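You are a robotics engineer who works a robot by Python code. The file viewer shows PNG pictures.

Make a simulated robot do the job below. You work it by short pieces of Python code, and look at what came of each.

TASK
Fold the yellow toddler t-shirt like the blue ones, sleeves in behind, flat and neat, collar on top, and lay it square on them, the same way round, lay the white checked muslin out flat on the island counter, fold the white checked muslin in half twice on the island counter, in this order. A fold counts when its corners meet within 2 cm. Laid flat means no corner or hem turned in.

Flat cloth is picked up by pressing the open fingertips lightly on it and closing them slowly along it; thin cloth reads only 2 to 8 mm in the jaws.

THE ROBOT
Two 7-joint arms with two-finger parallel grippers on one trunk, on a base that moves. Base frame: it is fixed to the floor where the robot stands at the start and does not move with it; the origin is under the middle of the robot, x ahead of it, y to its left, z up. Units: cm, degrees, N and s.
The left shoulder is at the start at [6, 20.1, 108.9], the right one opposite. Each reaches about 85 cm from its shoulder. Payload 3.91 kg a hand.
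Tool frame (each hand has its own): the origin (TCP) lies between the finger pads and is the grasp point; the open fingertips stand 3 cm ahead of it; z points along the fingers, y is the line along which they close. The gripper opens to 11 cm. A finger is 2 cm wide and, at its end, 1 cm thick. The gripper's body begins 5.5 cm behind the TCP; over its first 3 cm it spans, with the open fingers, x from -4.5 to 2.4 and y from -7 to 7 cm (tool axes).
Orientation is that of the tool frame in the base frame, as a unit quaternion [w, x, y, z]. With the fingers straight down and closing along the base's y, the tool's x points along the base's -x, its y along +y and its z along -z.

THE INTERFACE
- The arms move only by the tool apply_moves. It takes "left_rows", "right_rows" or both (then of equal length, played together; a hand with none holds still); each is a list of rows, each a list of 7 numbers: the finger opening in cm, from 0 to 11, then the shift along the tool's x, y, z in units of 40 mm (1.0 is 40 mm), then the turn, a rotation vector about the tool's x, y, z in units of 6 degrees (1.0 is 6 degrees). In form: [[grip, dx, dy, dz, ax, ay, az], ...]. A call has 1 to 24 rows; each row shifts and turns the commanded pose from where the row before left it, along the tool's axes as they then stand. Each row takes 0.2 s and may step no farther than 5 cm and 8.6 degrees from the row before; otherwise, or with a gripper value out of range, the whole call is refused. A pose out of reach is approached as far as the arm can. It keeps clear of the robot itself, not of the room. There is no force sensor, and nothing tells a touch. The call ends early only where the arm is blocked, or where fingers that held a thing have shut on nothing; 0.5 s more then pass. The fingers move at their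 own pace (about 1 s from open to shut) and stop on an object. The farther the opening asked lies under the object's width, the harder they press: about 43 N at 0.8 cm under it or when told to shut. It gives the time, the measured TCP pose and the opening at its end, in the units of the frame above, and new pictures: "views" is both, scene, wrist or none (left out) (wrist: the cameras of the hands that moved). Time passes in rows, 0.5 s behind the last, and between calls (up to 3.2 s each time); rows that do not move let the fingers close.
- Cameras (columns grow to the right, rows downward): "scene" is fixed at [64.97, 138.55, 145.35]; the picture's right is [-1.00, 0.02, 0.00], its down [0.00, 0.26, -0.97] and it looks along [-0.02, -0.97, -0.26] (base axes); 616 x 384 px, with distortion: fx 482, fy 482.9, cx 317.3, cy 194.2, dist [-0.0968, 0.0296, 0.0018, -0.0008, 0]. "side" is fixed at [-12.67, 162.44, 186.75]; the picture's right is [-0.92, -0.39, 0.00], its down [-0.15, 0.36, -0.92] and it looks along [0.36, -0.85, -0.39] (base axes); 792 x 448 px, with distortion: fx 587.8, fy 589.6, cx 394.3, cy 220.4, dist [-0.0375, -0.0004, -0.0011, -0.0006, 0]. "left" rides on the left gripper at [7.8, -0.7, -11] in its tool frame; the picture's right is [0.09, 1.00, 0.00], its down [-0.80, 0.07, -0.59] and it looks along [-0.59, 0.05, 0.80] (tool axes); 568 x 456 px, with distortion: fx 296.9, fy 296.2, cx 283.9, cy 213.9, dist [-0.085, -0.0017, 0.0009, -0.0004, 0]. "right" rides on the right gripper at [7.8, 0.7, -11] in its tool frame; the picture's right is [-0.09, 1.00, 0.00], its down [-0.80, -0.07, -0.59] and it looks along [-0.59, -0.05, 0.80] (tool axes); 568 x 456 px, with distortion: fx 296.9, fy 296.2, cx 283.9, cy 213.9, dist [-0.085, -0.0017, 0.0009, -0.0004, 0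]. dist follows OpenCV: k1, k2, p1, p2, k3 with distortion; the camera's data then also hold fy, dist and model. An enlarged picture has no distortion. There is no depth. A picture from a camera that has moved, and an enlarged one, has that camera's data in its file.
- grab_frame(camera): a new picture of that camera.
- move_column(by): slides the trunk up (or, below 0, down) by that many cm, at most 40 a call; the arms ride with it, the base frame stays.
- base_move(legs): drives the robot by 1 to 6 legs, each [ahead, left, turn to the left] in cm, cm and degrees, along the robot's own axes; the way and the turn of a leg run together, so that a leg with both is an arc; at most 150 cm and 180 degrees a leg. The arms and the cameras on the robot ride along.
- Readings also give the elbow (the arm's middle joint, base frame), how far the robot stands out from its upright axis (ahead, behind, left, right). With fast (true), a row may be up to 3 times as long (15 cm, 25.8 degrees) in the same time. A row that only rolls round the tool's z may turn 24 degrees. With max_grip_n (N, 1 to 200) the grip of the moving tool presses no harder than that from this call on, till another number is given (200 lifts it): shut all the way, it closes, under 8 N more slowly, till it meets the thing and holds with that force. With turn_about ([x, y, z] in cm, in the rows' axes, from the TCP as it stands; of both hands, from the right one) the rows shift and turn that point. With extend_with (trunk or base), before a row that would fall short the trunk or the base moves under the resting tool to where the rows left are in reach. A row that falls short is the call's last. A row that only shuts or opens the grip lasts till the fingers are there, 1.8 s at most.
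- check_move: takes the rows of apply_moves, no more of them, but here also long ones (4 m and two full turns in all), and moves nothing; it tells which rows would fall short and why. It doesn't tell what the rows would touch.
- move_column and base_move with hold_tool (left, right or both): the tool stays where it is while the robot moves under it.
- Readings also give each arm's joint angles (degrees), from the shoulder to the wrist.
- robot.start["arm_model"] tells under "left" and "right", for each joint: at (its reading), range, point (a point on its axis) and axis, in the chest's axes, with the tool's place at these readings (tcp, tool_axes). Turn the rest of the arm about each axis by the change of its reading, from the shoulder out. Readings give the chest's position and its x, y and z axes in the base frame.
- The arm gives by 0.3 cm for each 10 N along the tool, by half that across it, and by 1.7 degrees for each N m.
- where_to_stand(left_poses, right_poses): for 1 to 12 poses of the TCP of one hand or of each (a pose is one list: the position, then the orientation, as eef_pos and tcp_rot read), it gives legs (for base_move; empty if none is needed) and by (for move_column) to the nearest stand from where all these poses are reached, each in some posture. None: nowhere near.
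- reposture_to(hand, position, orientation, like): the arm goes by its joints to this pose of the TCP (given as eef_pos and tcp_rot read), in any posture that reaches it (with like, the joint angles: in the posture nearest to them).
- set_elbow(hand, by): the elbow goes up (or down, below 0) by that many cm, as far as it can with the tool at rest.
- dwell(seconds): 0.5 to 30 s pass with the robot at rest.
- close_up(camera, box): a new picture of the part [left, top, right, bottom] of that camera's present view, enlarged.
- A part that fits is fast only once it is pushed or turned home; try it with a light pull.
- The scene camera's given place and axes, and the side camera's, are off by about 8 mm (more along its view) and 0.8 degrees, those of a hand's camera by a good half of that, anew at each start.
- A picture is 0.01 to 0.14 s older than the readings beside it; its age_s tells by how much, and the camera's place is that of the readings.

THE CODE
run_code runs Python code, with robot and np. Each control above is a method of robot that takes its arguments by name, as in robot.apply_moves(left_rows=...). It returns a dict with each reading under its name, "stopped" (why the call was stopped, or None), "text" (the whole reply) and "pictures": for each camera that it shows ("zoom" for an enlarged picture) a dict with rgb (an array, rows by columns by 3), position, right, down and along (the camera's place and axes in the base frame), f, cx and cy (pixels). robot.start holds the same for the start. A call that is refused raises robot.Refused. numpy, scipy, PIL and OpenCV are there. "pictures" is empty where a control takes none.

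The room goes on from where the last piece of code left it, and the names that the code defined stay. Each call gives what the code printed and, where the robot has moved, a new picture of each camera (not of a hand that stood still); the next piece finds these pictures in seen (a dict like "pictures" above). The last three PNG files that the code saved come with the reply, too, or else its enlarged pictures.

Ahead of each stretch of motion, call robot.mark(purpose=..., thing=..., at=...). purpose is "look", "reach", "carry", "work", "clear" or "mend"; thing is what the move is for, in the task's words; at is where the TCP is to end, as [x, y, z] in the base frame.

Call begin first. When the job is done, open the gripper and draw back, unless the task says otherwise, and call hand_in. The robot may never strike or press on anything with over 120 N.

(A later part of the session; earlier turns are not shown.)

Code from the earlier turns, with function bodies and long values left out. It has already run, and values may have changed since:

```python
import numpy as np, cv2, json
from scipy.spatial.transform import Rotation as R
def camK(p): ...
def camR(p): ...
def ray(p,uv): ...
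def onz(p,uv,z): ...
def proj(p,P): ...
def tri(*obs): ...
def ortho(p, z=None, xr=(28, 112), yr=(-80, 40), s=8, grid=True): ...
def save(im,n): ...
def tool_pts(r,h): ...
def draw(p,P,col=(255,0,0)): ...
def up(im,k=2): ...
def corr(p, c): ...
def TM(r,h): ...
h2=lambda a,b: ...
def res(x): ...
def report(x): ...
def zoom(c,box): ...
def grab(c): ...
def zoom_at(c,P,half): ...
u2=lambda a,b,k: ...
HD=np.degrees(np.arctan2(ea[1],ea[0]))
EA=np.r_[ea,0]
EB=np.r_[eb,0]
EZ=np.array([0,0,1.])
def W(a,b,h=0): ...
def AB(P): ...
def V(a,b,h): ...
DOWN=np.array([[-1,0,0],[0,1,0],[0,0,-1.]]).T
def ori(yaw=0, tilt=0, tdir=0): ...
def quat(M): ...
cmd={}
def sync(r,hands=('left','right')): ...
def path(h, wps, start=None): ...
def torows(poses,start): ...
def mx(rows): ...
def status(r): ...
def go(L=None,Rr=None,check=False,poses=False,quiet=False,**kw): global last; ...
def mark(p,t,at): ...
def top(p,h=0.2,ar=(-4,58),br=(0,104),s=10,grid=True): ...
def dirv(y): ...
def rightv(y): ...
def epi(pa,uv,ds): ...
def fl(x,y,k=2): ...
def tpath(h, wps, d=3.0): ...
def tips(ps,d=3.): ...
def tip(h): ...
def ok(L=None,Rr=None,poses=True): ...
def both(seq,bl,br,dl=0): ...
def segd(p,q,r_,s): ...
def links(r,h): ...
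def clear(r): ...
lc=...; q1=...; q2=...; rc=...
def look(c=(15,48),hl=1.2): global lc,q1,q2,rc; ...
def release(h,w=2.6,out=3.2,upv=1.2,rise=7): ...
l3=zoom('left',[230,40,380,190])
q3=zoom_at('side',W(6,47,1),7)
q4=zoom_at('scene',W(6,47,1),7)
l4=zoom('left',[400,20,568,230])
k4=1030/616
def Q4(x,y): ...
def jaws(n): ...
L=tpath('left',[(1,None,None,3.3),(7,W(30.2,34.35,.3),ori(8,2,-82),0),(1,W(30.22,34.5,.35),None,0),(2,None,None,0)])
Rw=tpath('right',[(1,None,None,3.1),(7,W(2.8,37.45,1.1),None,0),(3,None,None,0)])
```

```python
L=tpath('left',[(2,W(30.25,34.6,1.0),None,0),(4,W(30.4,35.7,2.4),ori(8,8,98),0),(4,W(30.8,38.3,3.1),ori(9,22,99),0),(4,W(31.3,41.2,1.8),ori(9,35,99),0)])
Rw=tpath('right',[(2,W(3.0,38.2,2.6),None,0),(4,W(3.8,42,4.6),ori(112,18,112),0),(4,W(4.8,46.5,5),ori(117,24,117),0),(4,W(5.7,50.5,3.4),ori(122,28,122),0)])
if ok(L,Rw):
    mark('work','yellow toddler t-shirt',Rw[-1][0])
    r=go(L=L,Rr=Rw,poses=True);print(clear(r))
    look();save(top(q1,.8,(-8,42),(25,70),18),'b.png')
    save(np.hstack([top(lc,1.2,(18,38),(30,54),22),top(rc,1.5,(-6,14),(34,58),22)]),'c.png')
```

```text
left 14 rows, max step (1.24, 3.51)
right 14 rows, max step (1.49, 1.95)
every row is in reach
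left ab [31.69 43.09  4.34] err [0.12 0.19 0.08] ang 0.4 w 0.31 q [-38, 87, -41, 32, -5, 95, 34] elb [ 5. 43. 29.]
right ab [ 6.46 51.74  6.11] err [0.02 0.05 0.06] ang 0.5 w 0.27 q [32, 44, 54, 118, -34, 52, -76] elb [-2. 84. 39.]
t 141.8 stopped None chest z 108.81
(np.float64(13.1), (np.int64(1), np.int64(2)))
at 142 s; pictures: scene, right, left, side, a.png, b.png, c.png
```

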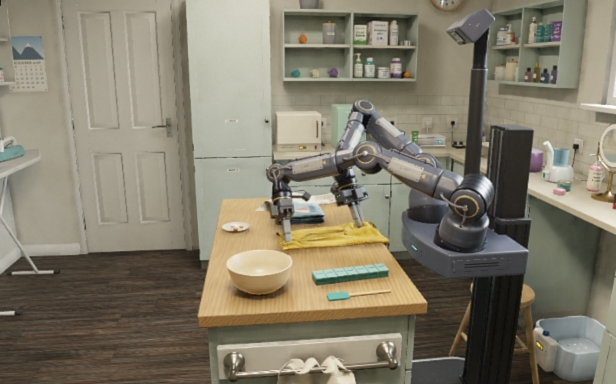

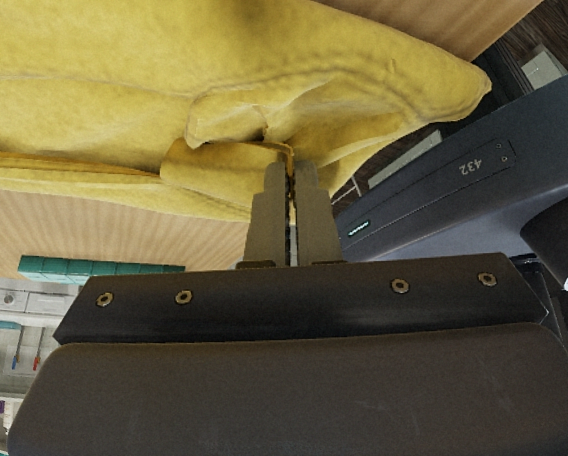

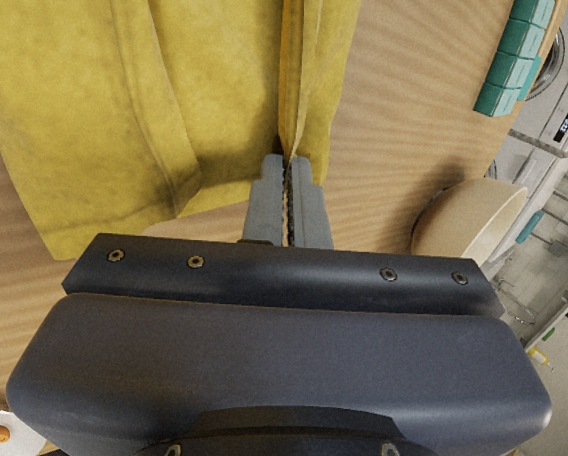

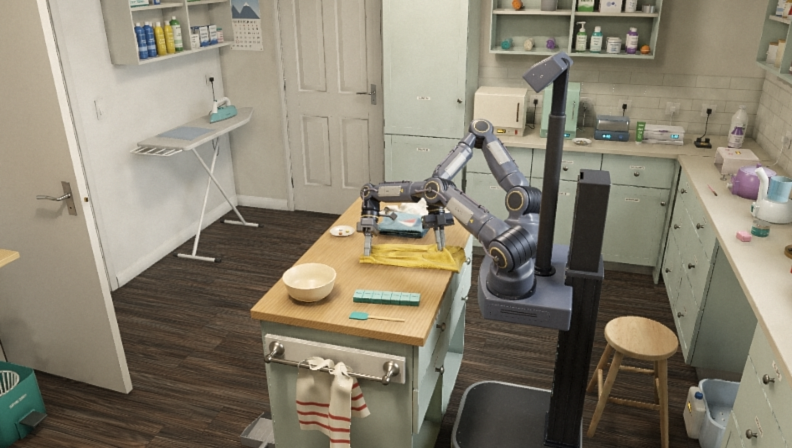

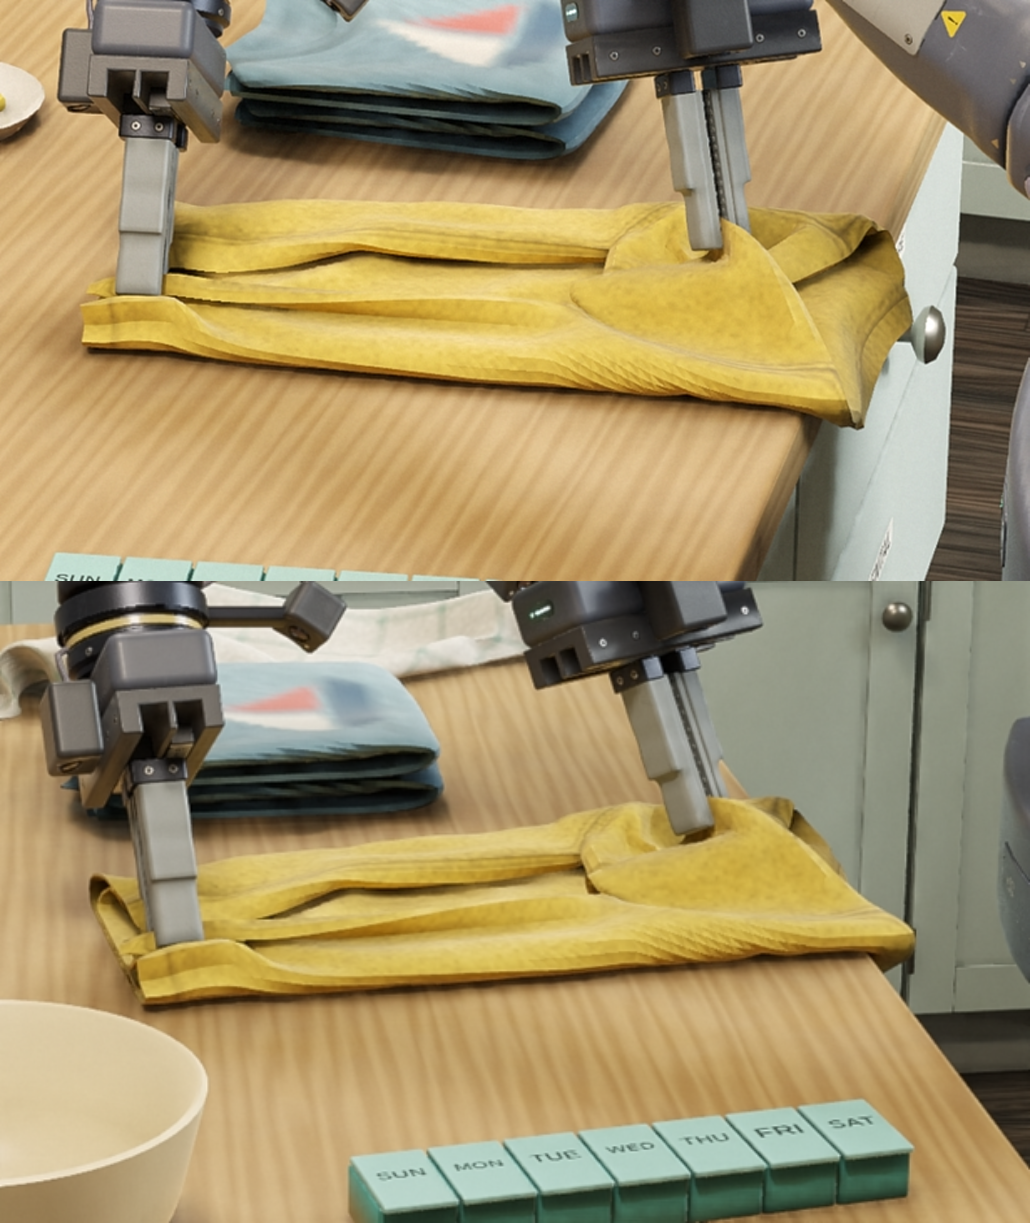

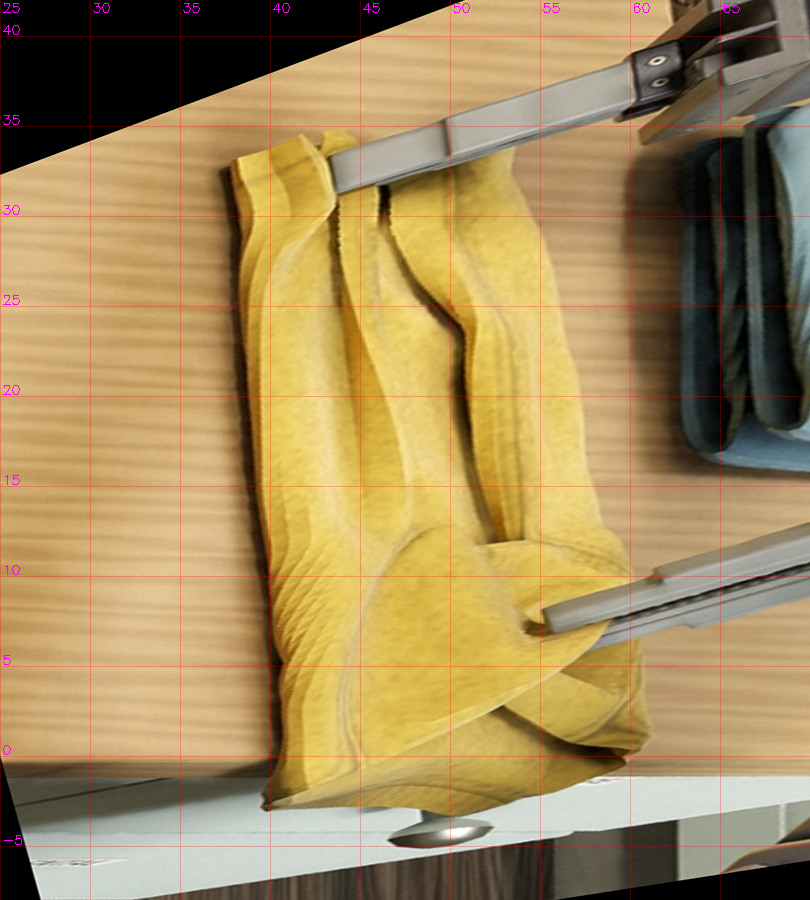

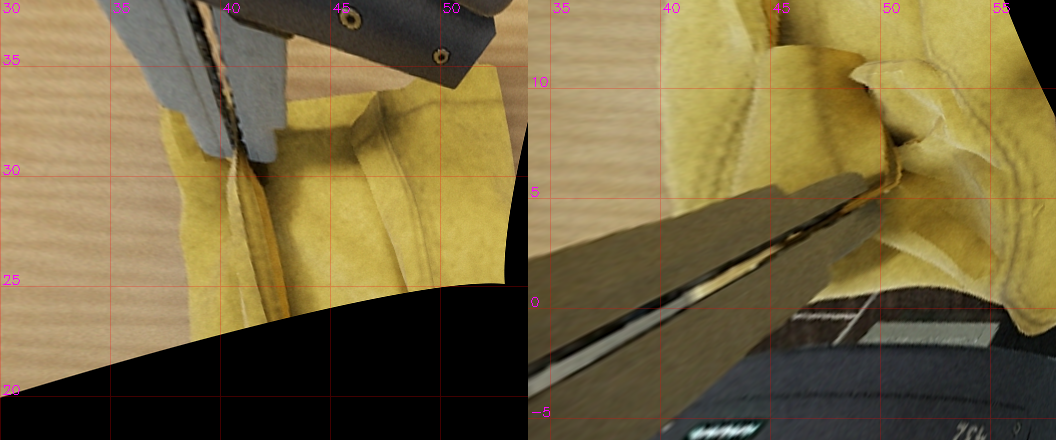

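```python
L=tpath('left',[(7,W(31.1,40.3,1.7),ori(9,35,99),0)])
Rw=tpath('right',[(3,W(5.9,51.8,4.6),None,0),(4,W(6.1,52.9,3.0),ori(122,30,122),0)])
r=go(L=L,Rr=Rw,poses=True);print(clear(r))
look();save(top(q1,.8,(-8,42),(25,70),18),'b.png')
```

```text
left ab [31.54 42.19  4.27] err [0.17 0.19 0.11] ang 0.5 w 0.31 q [-38, 86, -41, 35, -5, 93, 33] elb [ 5. 43. 30.]
right ab [ 6.89 54.27  5.63] err [-0.01  0.1   0.03] ang 0.3 w 0.27 q [37, 45, 55, 117, -33, 54, -82] elb [-3. 86. 38.]
t 143.6 stopped None chest z 108.81
(np.float64(16.0), (np.int64(1), np.int64(2)))
at 144 s; pictures: scene, right, left, side, a.png, b.png
```

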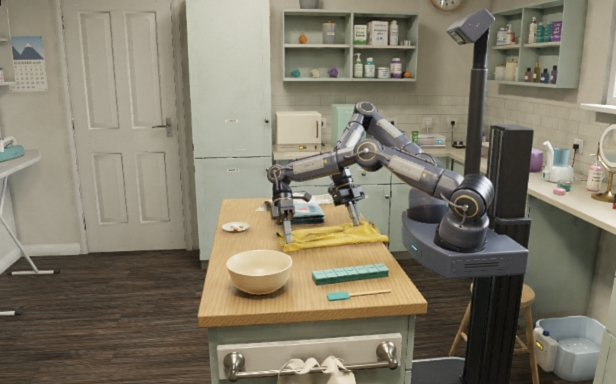

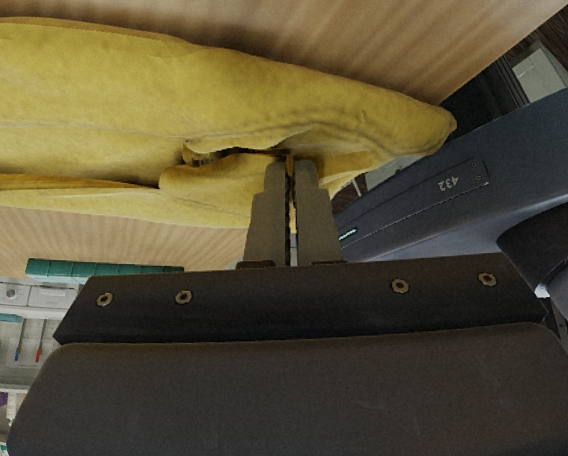

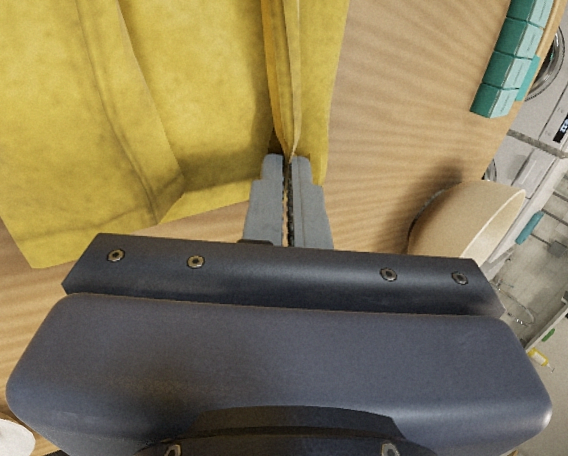

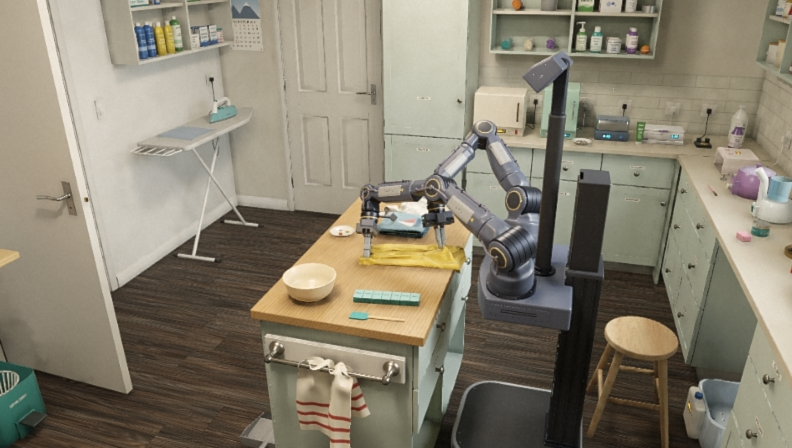

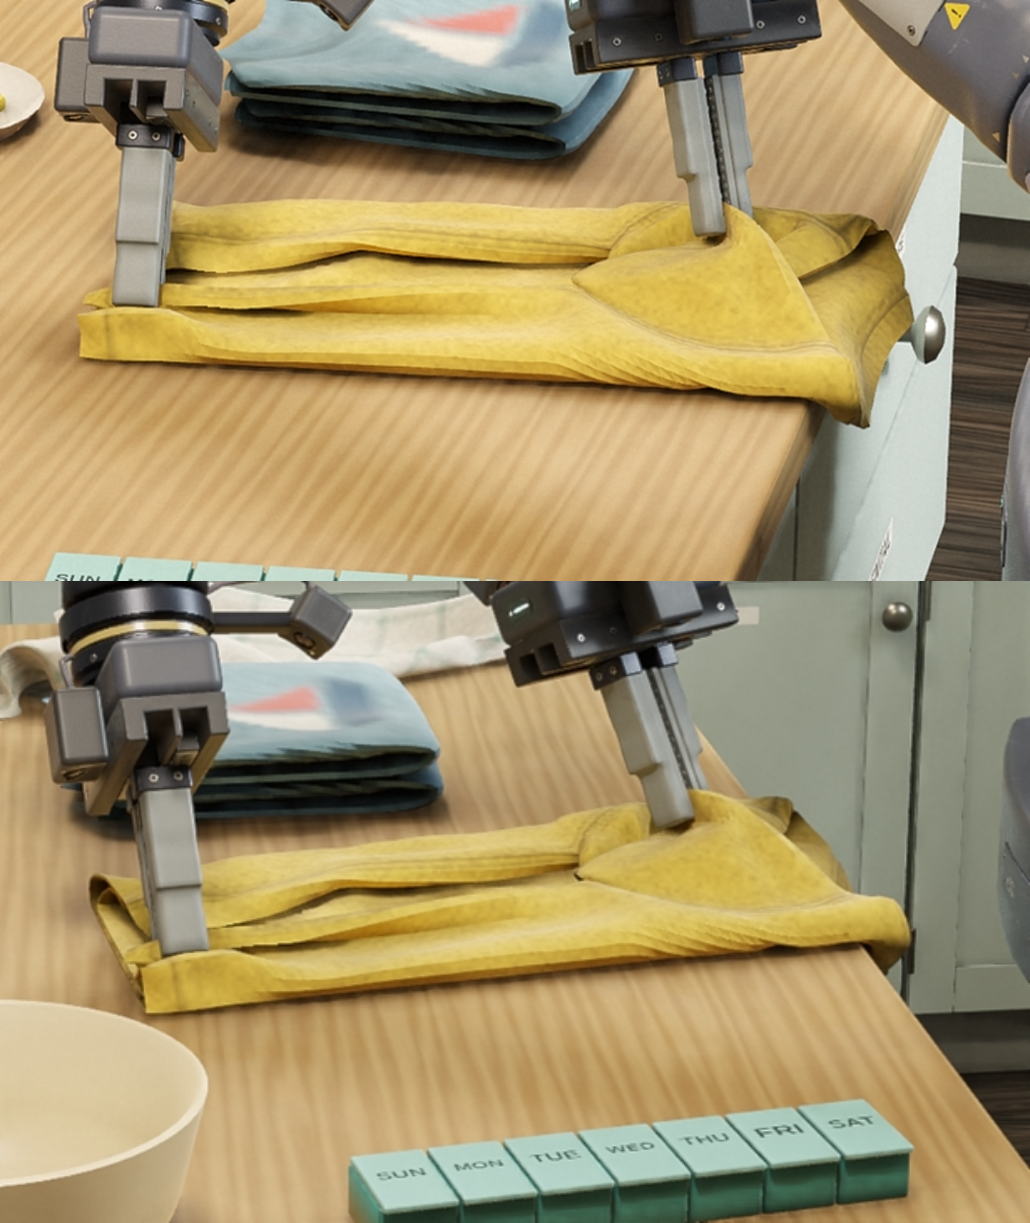

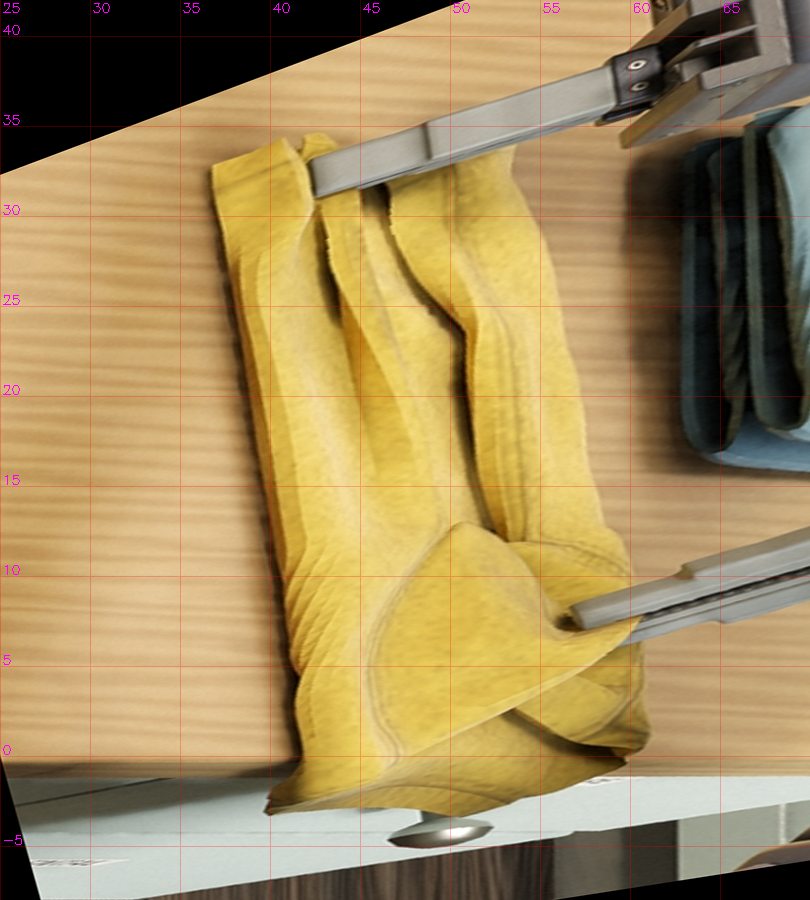

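```python
p,M,g=cmd['right'];t=p+3*M[:,2];y=M[:,1]*np.sign(-M[:,1]@EA)
L=tpath('left',release('left',out=3.0))
Rw=tpath('right',[(3,t+y*1.2,None,3.0),(3,t+y*1.2-2.5*M[:,2],None,3.2),(3,t+y*.5-8*M[:,2],None,3.6)])
mark('clear','yellow toddler t-shirt',Rw[-1][0])
r=go(L=L,Rr=Rw,poses=True);print(clear(r))
look();save(top(q1,1.0,(-8,42),(25,70),18),'b.png')
save(np.hstack([top(lc,1.2,(14,38),(32,58),22),top(rc,1.5,(-6,18),(36,62),22)]),'c.png')
```

```text
left ab [32.05 45.55 13.19] err [0.14 0.15 0.09] ang 0.3 w 3.6 q [-34, 90, -41, 5, -7, 116, 30] elb [ 7. 42. 27.]
right ab [ 8.55 57.82 12.48] err [-0.04 -0.01 -0.05] ang 0.5 w 3.47 q [44, 37, 63, 111, -24, 67, -89] elb [-7. 87. 41.]
t 146.7 stopped None chest z 108.81
(np.float64(16.8), (np.int64(1), np.int64(2)))
at 147 s; pictures: scene, right, left, side, a.png, b.png, c.png
```

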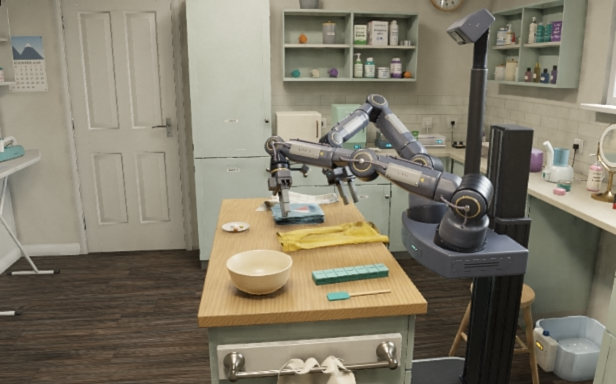

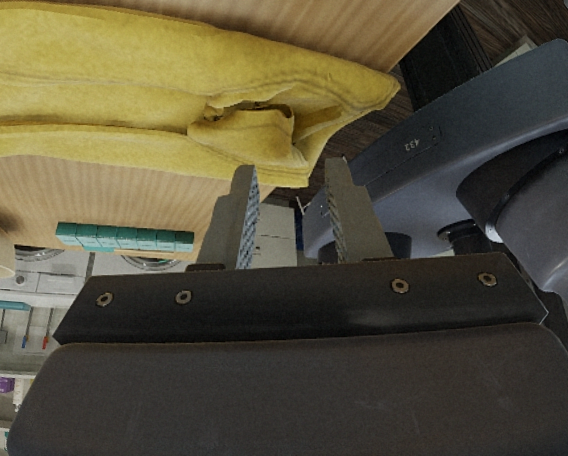

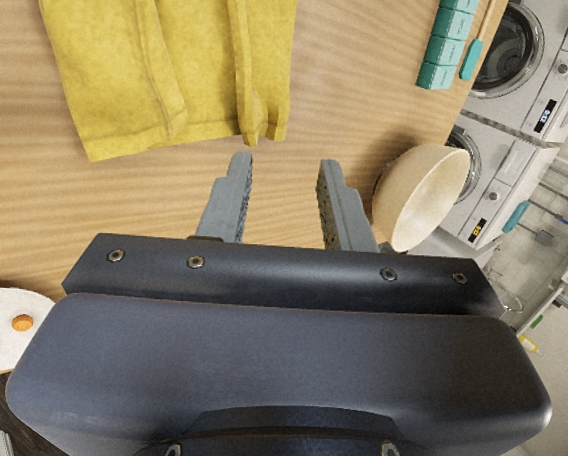

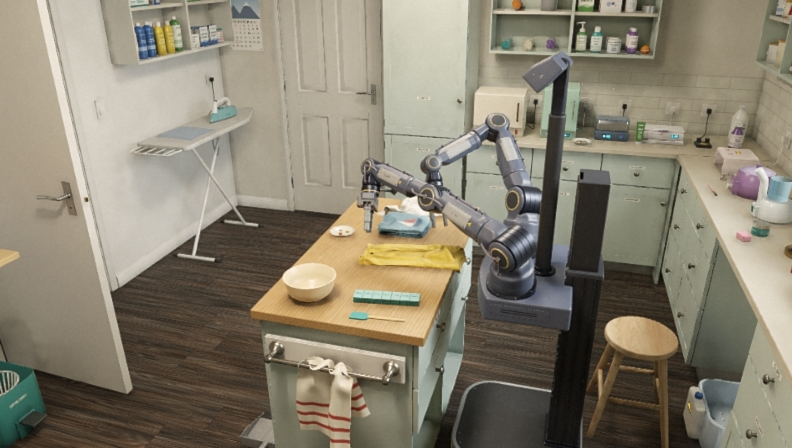

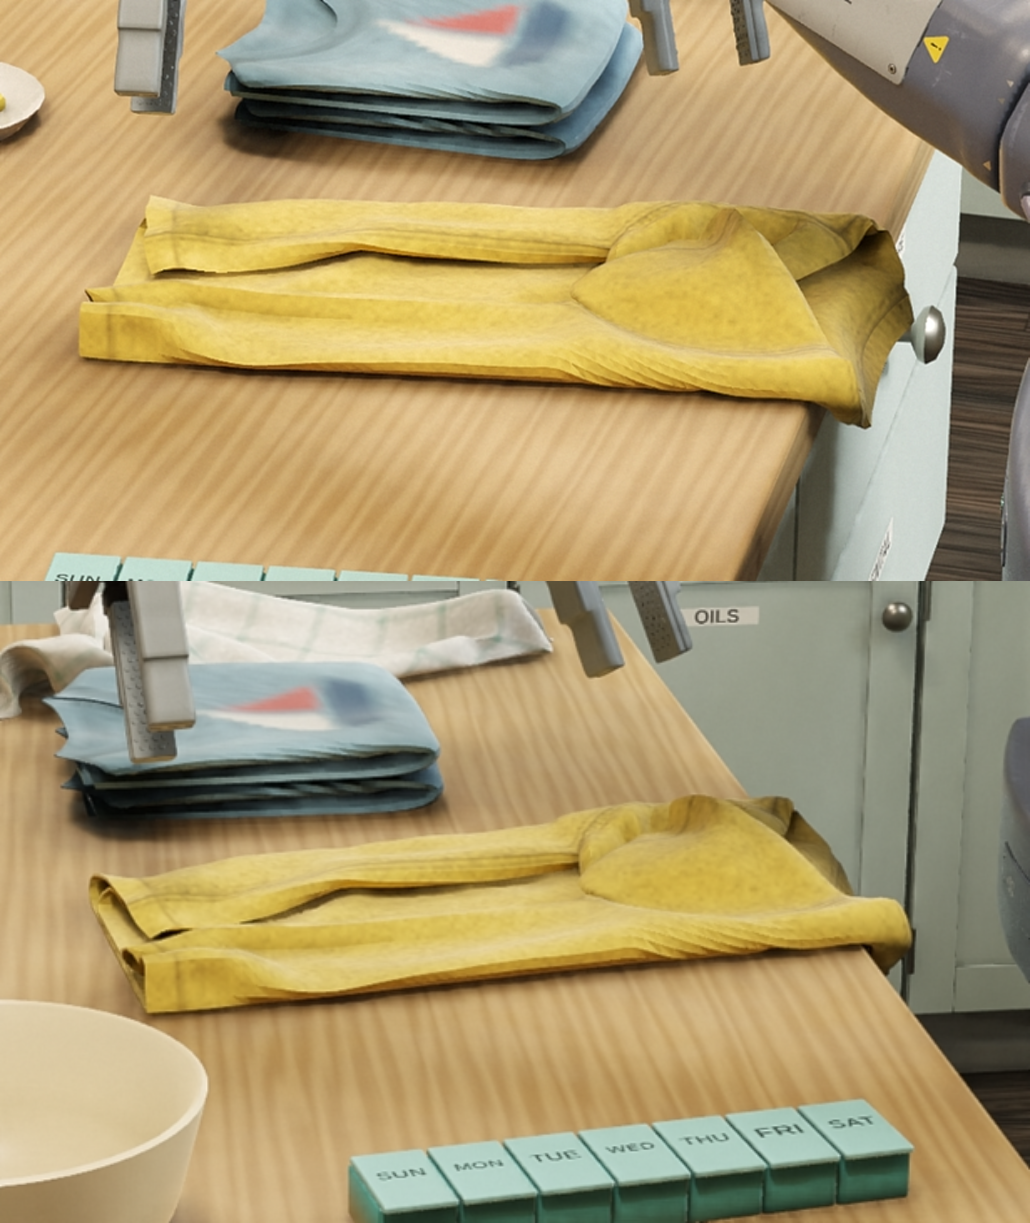

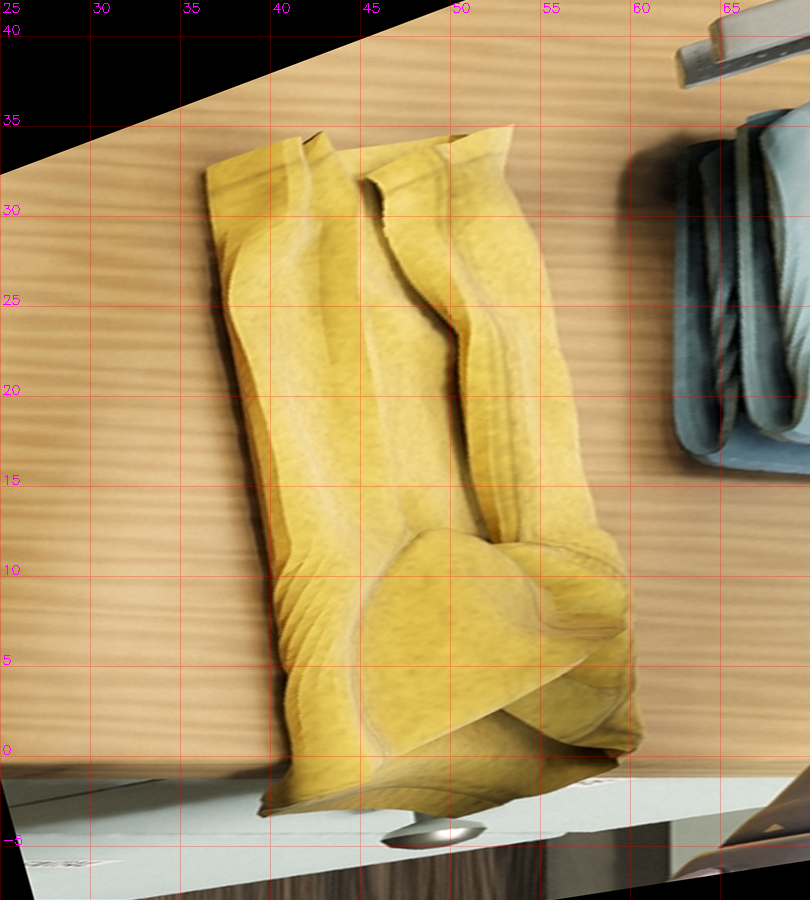

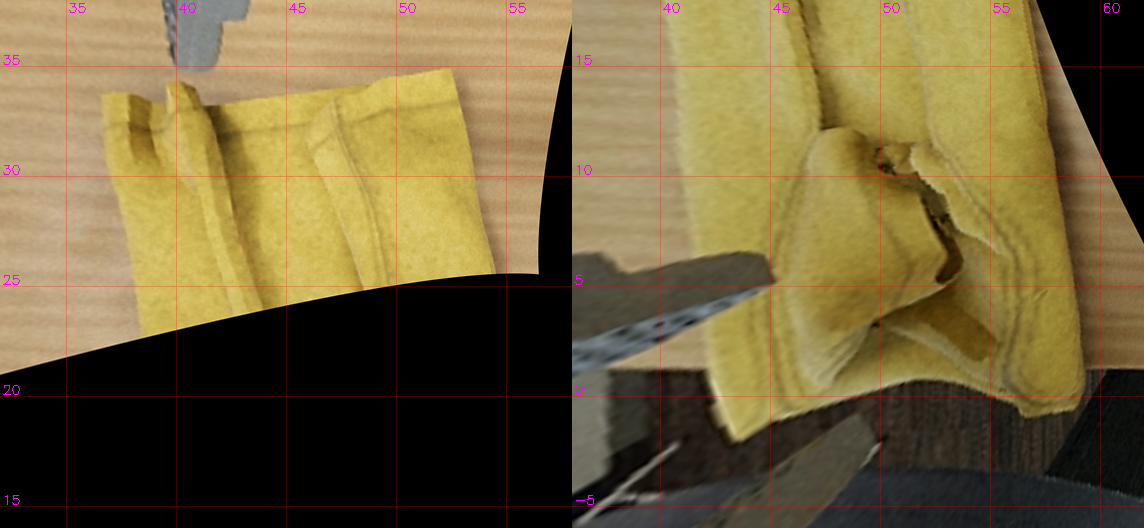

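```python
def ori2(beta,yaw,pitch,roll):
    # pitch>0: fingers lean along the bearing beta; roll>0: they lean to its right
    Mz=R.from_euler('z',HD+beta,degrees=True).as_matrix()
    Mt=R.from_euler('y',-pitch,degrees=True).as_matrix()@R.from_euler('x',-roll,degrees=True).as_matrix()
    return Mz@Mt@R.from_euler('z',yaw,degrees=True).as_matrix()@DOWN
M_=ori2(0,-90,10,20);print(M_[:,2]@EA,M_[:,2]@EB)
L=tpath('left',[(5,W(32,40,9),ori2(7,-30,0,-10),4),(10,W(32.8,39.1,5),ori2(7,-90,-8,8),4)])
Rw=tpath('right',[(5,W(15,59,10),ori2(7,105,-5,-18),4),(10,W(34.1,50.7,5),ori2(7,90,-8,-8),4)])
if ok(L,Rw):
    mark('reach','yellow toddler t-shirt',Rw[-1][0])
    r=go(L=L,Rr=Rw,poses=True);print(clear(r))
    look()
    save(np.hstack([top(lc,1.2,(20,40),(30,54),22),top(rc,1.2,(20,40),(38,62),22)]),'c.png')
```

```text
0.16317591116653485 0.3420201433256687
left 15 rows, max step (1.33, 8.07)
right 15 rows, max step (2.93, 3.12)
every row is in reach
left ab [33.35 38.66  8.05] err [0.19 0.02 0.11] ang 0.3 w 3.88 q [-19, 62, -14, 51, 3, 76, -71] elb [ 7. 28. 38.]
right ab [34.54 51.05  7.85] err [-0.02 -0.01 -0.09] ang 0.2 w 3.88 q [0, 70, 37, 43, -44, 88, -68] elb [10. 68. 31.]
t 150.4 stopped None chest z 108.87
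(np.float64(14.0), (np.int64(2), np.int64(2)))
at 150 s; pictures: scene, right, left, side, a.png, c.png
```

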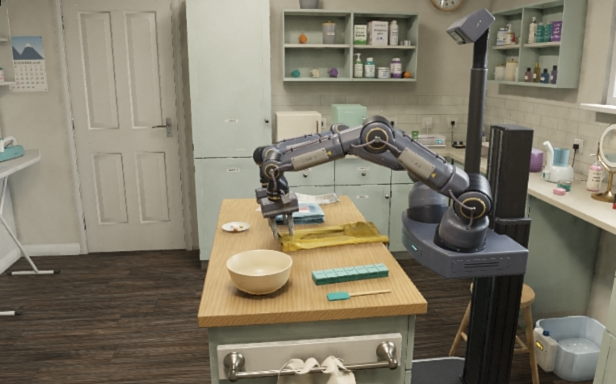

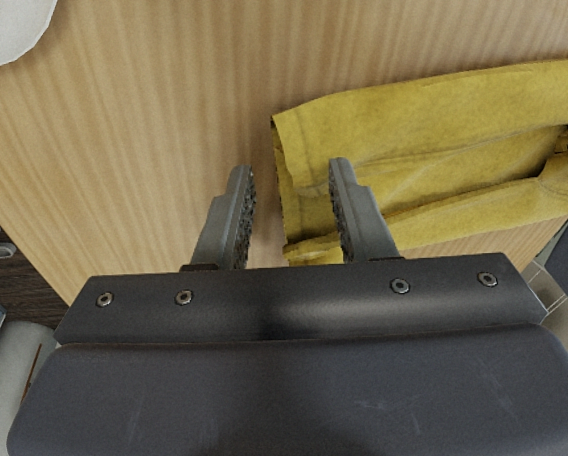

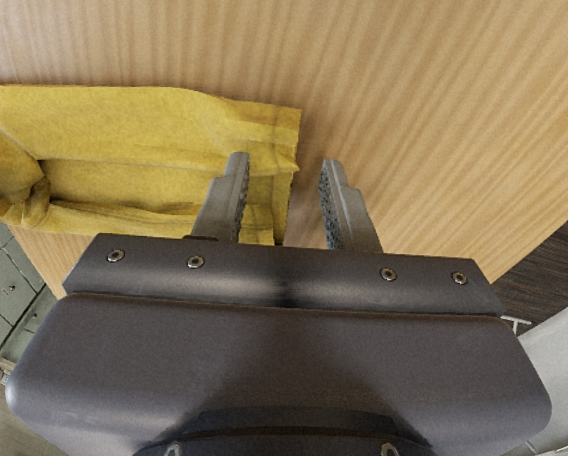

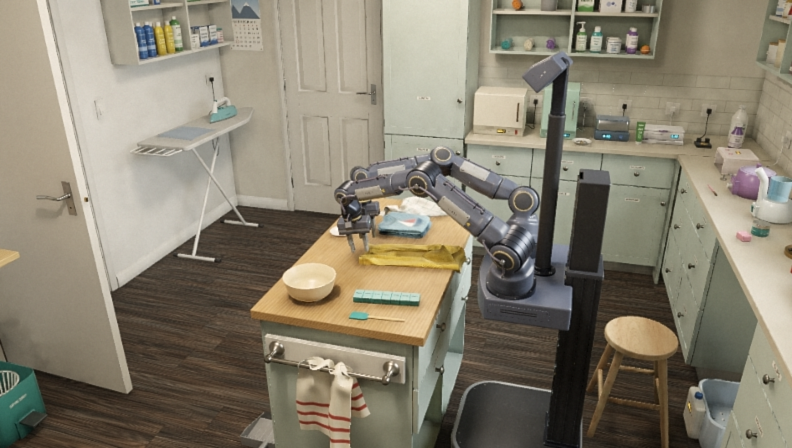

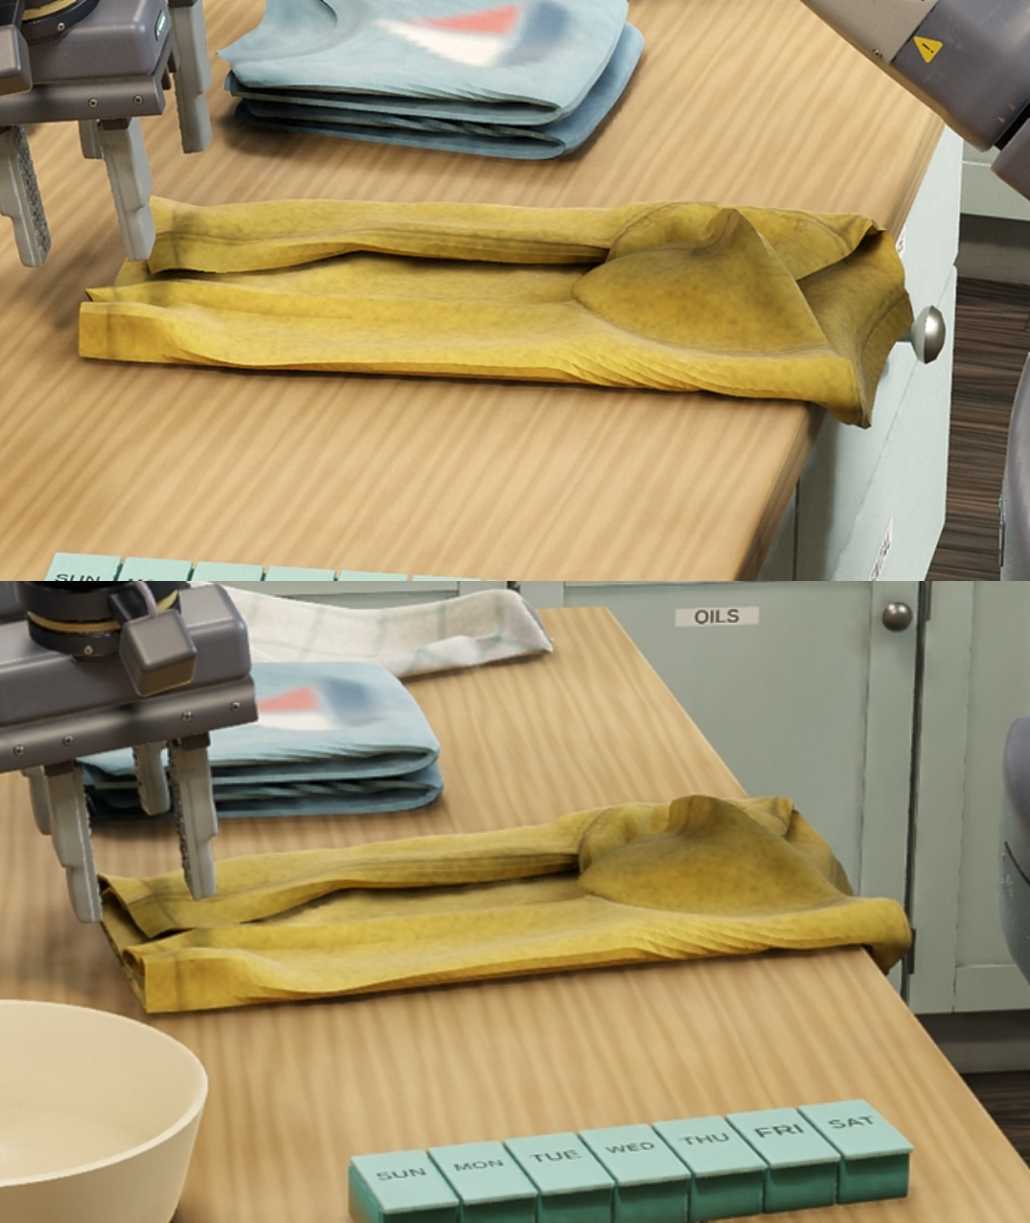

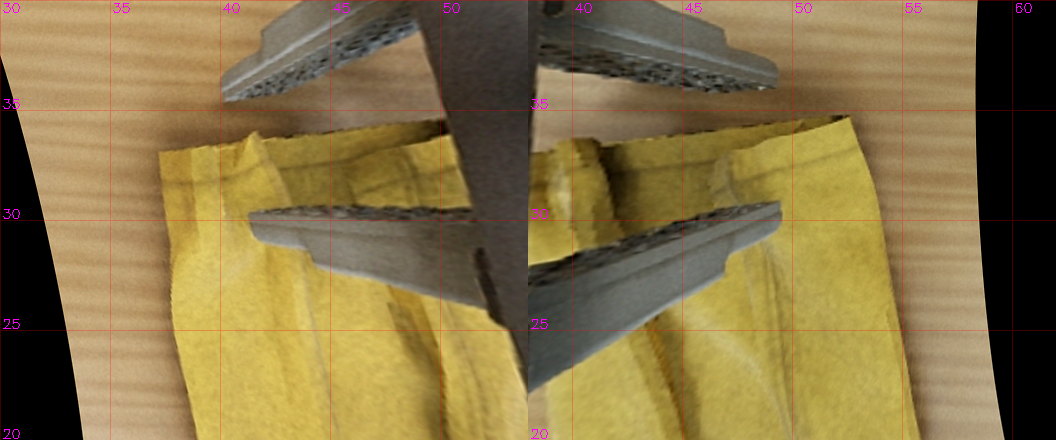

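```python
print('L sh top',*[AB(t) if i==0 else t for i,t in enumerate(tri((q1,u2(852,360,1.3)),(q2,Q4(897,899))))])
print('L neck',*[AB(t) if i==0 else t for i,t in enumerate(tri((q1,u2(868,427,1.3)),(q2,Q4(903,962))))])
print('R sh top',*[AB(t) if i==0 else t for i,t in enumerate(tri((q1,u2(876,224,1.3)),(q2,Q4(793,800))))])
u7=dirv(7)
cl=W(32.8,39.2);cr=W(33.9,51.0)
L=tpath('left',[(3,cl+EZ*2.2,None,4),(3,cl+EZ*.5,None,4)])
Rw=tpath('right',[(3,cr+EZ*2.2,None,4),(3,cr+EZ*.5,None,4)])
r=go(L=L,Rr=Rw,poses=True);jaws('a.png')
SMOOTH=False
L=tpath('left',[(1,None,None,3.5),(7,cl-1.6*u7+EZ*.62,None,0),(1,cl-1.72*u7+EZ*.7,None,0),(2,None,None,0)])
Rw=tpath('right',[(1,None,None,3.5),(7,cr-1.6*u7+EZ*.62,None,0),(1,cr-1.72*u7+EZ*.7,None,0),(2,None,None,0)])
SMOOTH=True
r=go(L=L,Rr=Rw,poses=True);jaws('b.png');print(tip('left'),tip('right'))
```

```text
L sh top [-1.8  43.68  2.02] [0.01, 0.01]
L neck [-2.49 44.41 -1.52] [0.16, 0.16]
R sh top [-0.31 57.41  2.3 ] [0.09, 0.09]
left ab [33.25 38.76  3.78] err [0.09 0.02 0.34] ang 0.4 w 3.84 q [-18, 66, -14, 53, 3, 71, -72] elb [ 8. 28. 37.]
right ab [34.39 51.34  3.7 ] err [ 0.03 -0.02  0.26] ang 0.3 w 3.84 q [2, 73, 38, 45, -46, 84, -68] elb [11. 69. 29.]
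t 152.1 stopped None chest z 108.9
left ab [31.59 39.01  3.83] err [0.14 0.07 0.19] ang 0.3 w 0.44 q [-19, 63, -14, 59, 3, 68, -71] elb [ 7. 28. 38.]
right ab [32.62 51.65  3.64] err [-0.03  0.08 -0.  ] ang 0.2 w 0.31 q [4, 69, 38, 53, -46, 81, -65] elb [10. 71. 31.]
t 155.0 stopped None chest z 108.87
[31.24 39.48  0.89] [32.16 51.27  0.7 ]
at 155 s; pictures: scene, right, left, side, a.png, b.png
```

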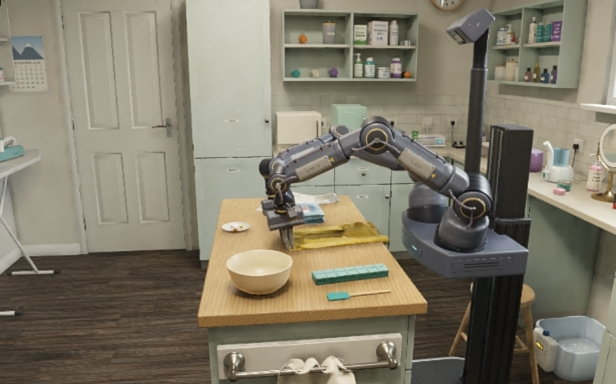

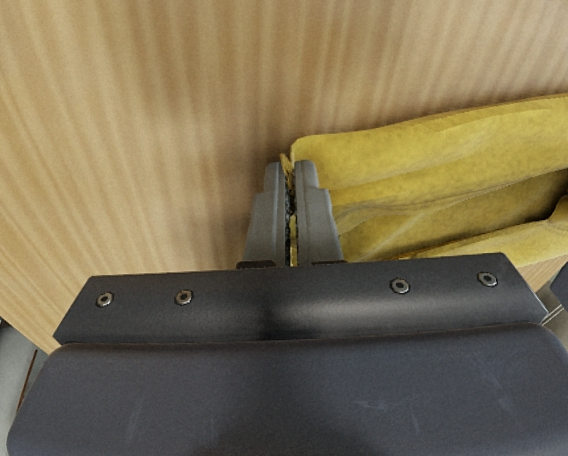

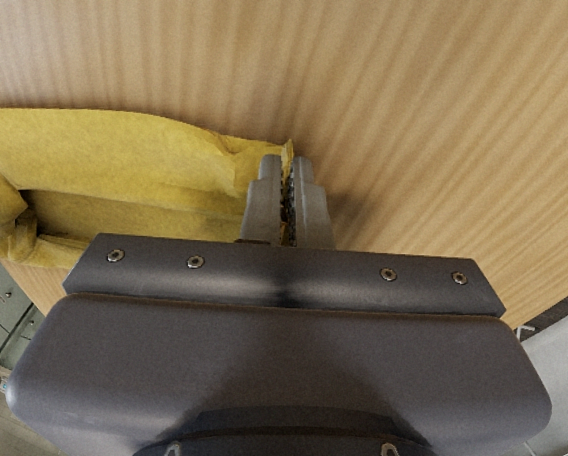

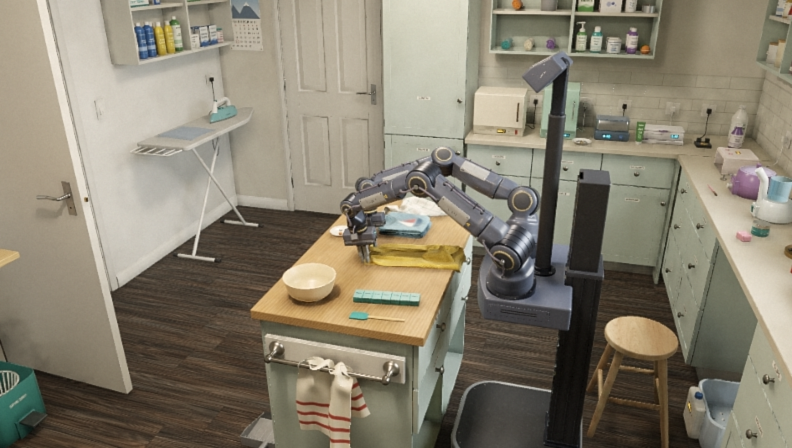

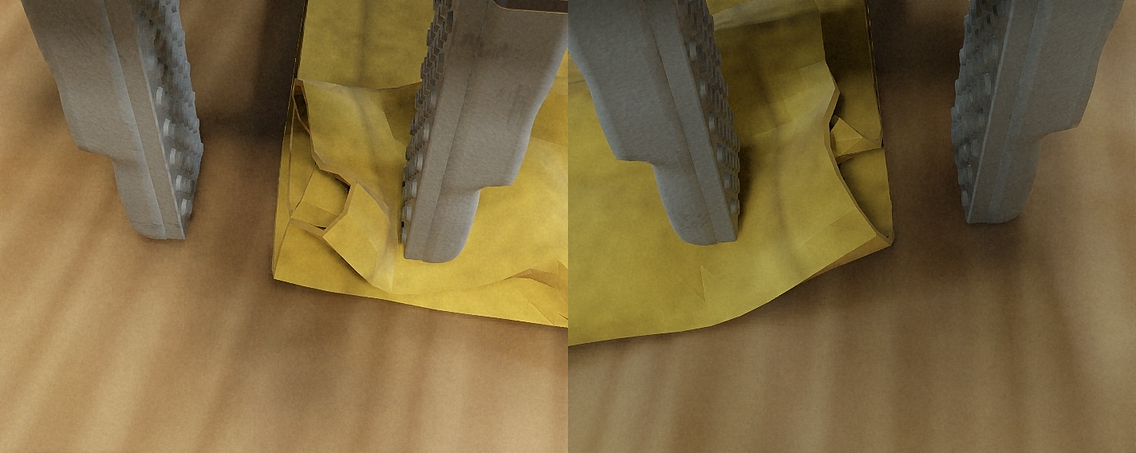

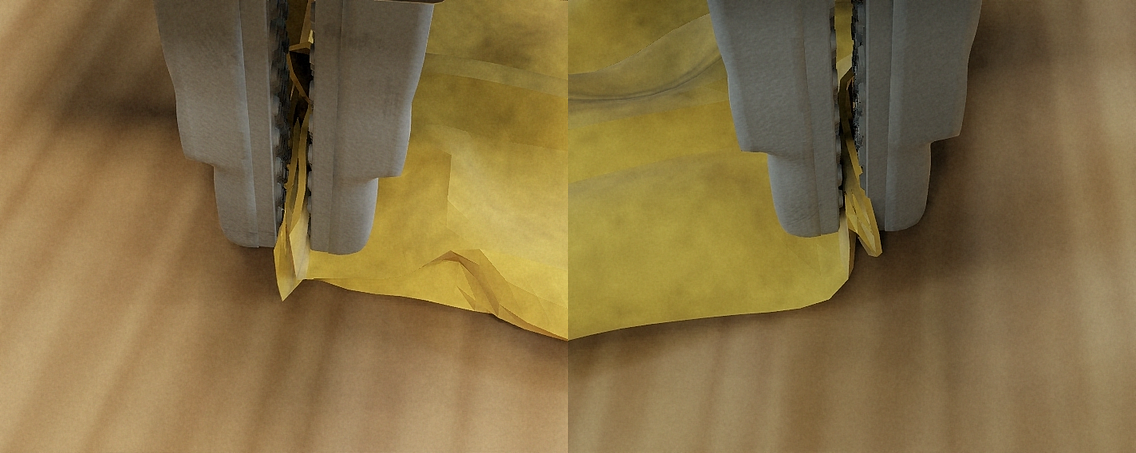

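```python
sl,sr=W(31.2,39.45),W(32.15,51.25);el,er=W(2.4,43.75),W(3.3,55.65)
arc=[(3,.05,4.0,-10),(4,.2,10,-8),(4,.45,13,0),(4,.72,11,8),(4,.92,6.5,12),(3,1,4.2,12)]
L=tpath('left',[(n,sl+f*(el-sl)+EZ*h,ori2(7+2*f,-90,p,8+4*f),0) for n,f,h,p in arc])
Rw=tpath('right',[(n,sr+f*(er-sr)+EZ*h,ori2(7+2*f,90,p,-8),0) for n,f,h,p in arc])
if ok(L,Rw):
    mark('work','yellow toddler t-shirt',Rw[-1][0])
    r=go(L=L,Rr=Rw,poses=True);print(clear(r))
    look((10,48));save(top(q1,1.0,(-8,30),(25,70),18),'b.png')
    save(np.hstack([top(lc,1.2,(-6,22),(34,58),22),top(rc,1.2,(-6,22),(42,66),22)]),'c.png')
```

```text
left 22 rows, max step (2.22, 2.02)
right 22 rows, max step (2.22, 2.0)
every row is in reach
left ab [ 1.85 43.24  7.16] err [0.15 0.01 0.09] ang 0.3 w 0.44 q [-65, 28, -26, 135, -16, 16, -28] elb [-15.  27.  53.]
right ab [ 2.72 56.1   7.12] err [-0.03 -0.06  0.02] ang 0.4 w 0.27 q [21, 19, 45, 140, -55, 32, -32] elb [-12.  79.  49.]
t 159.9 stopped None chest z 108.82
(np.float64(14.8), (np.int64(2), np.int64(2)))
at 160 s; pictures: scene, right, left, side, a.png, b.png, c.png
```

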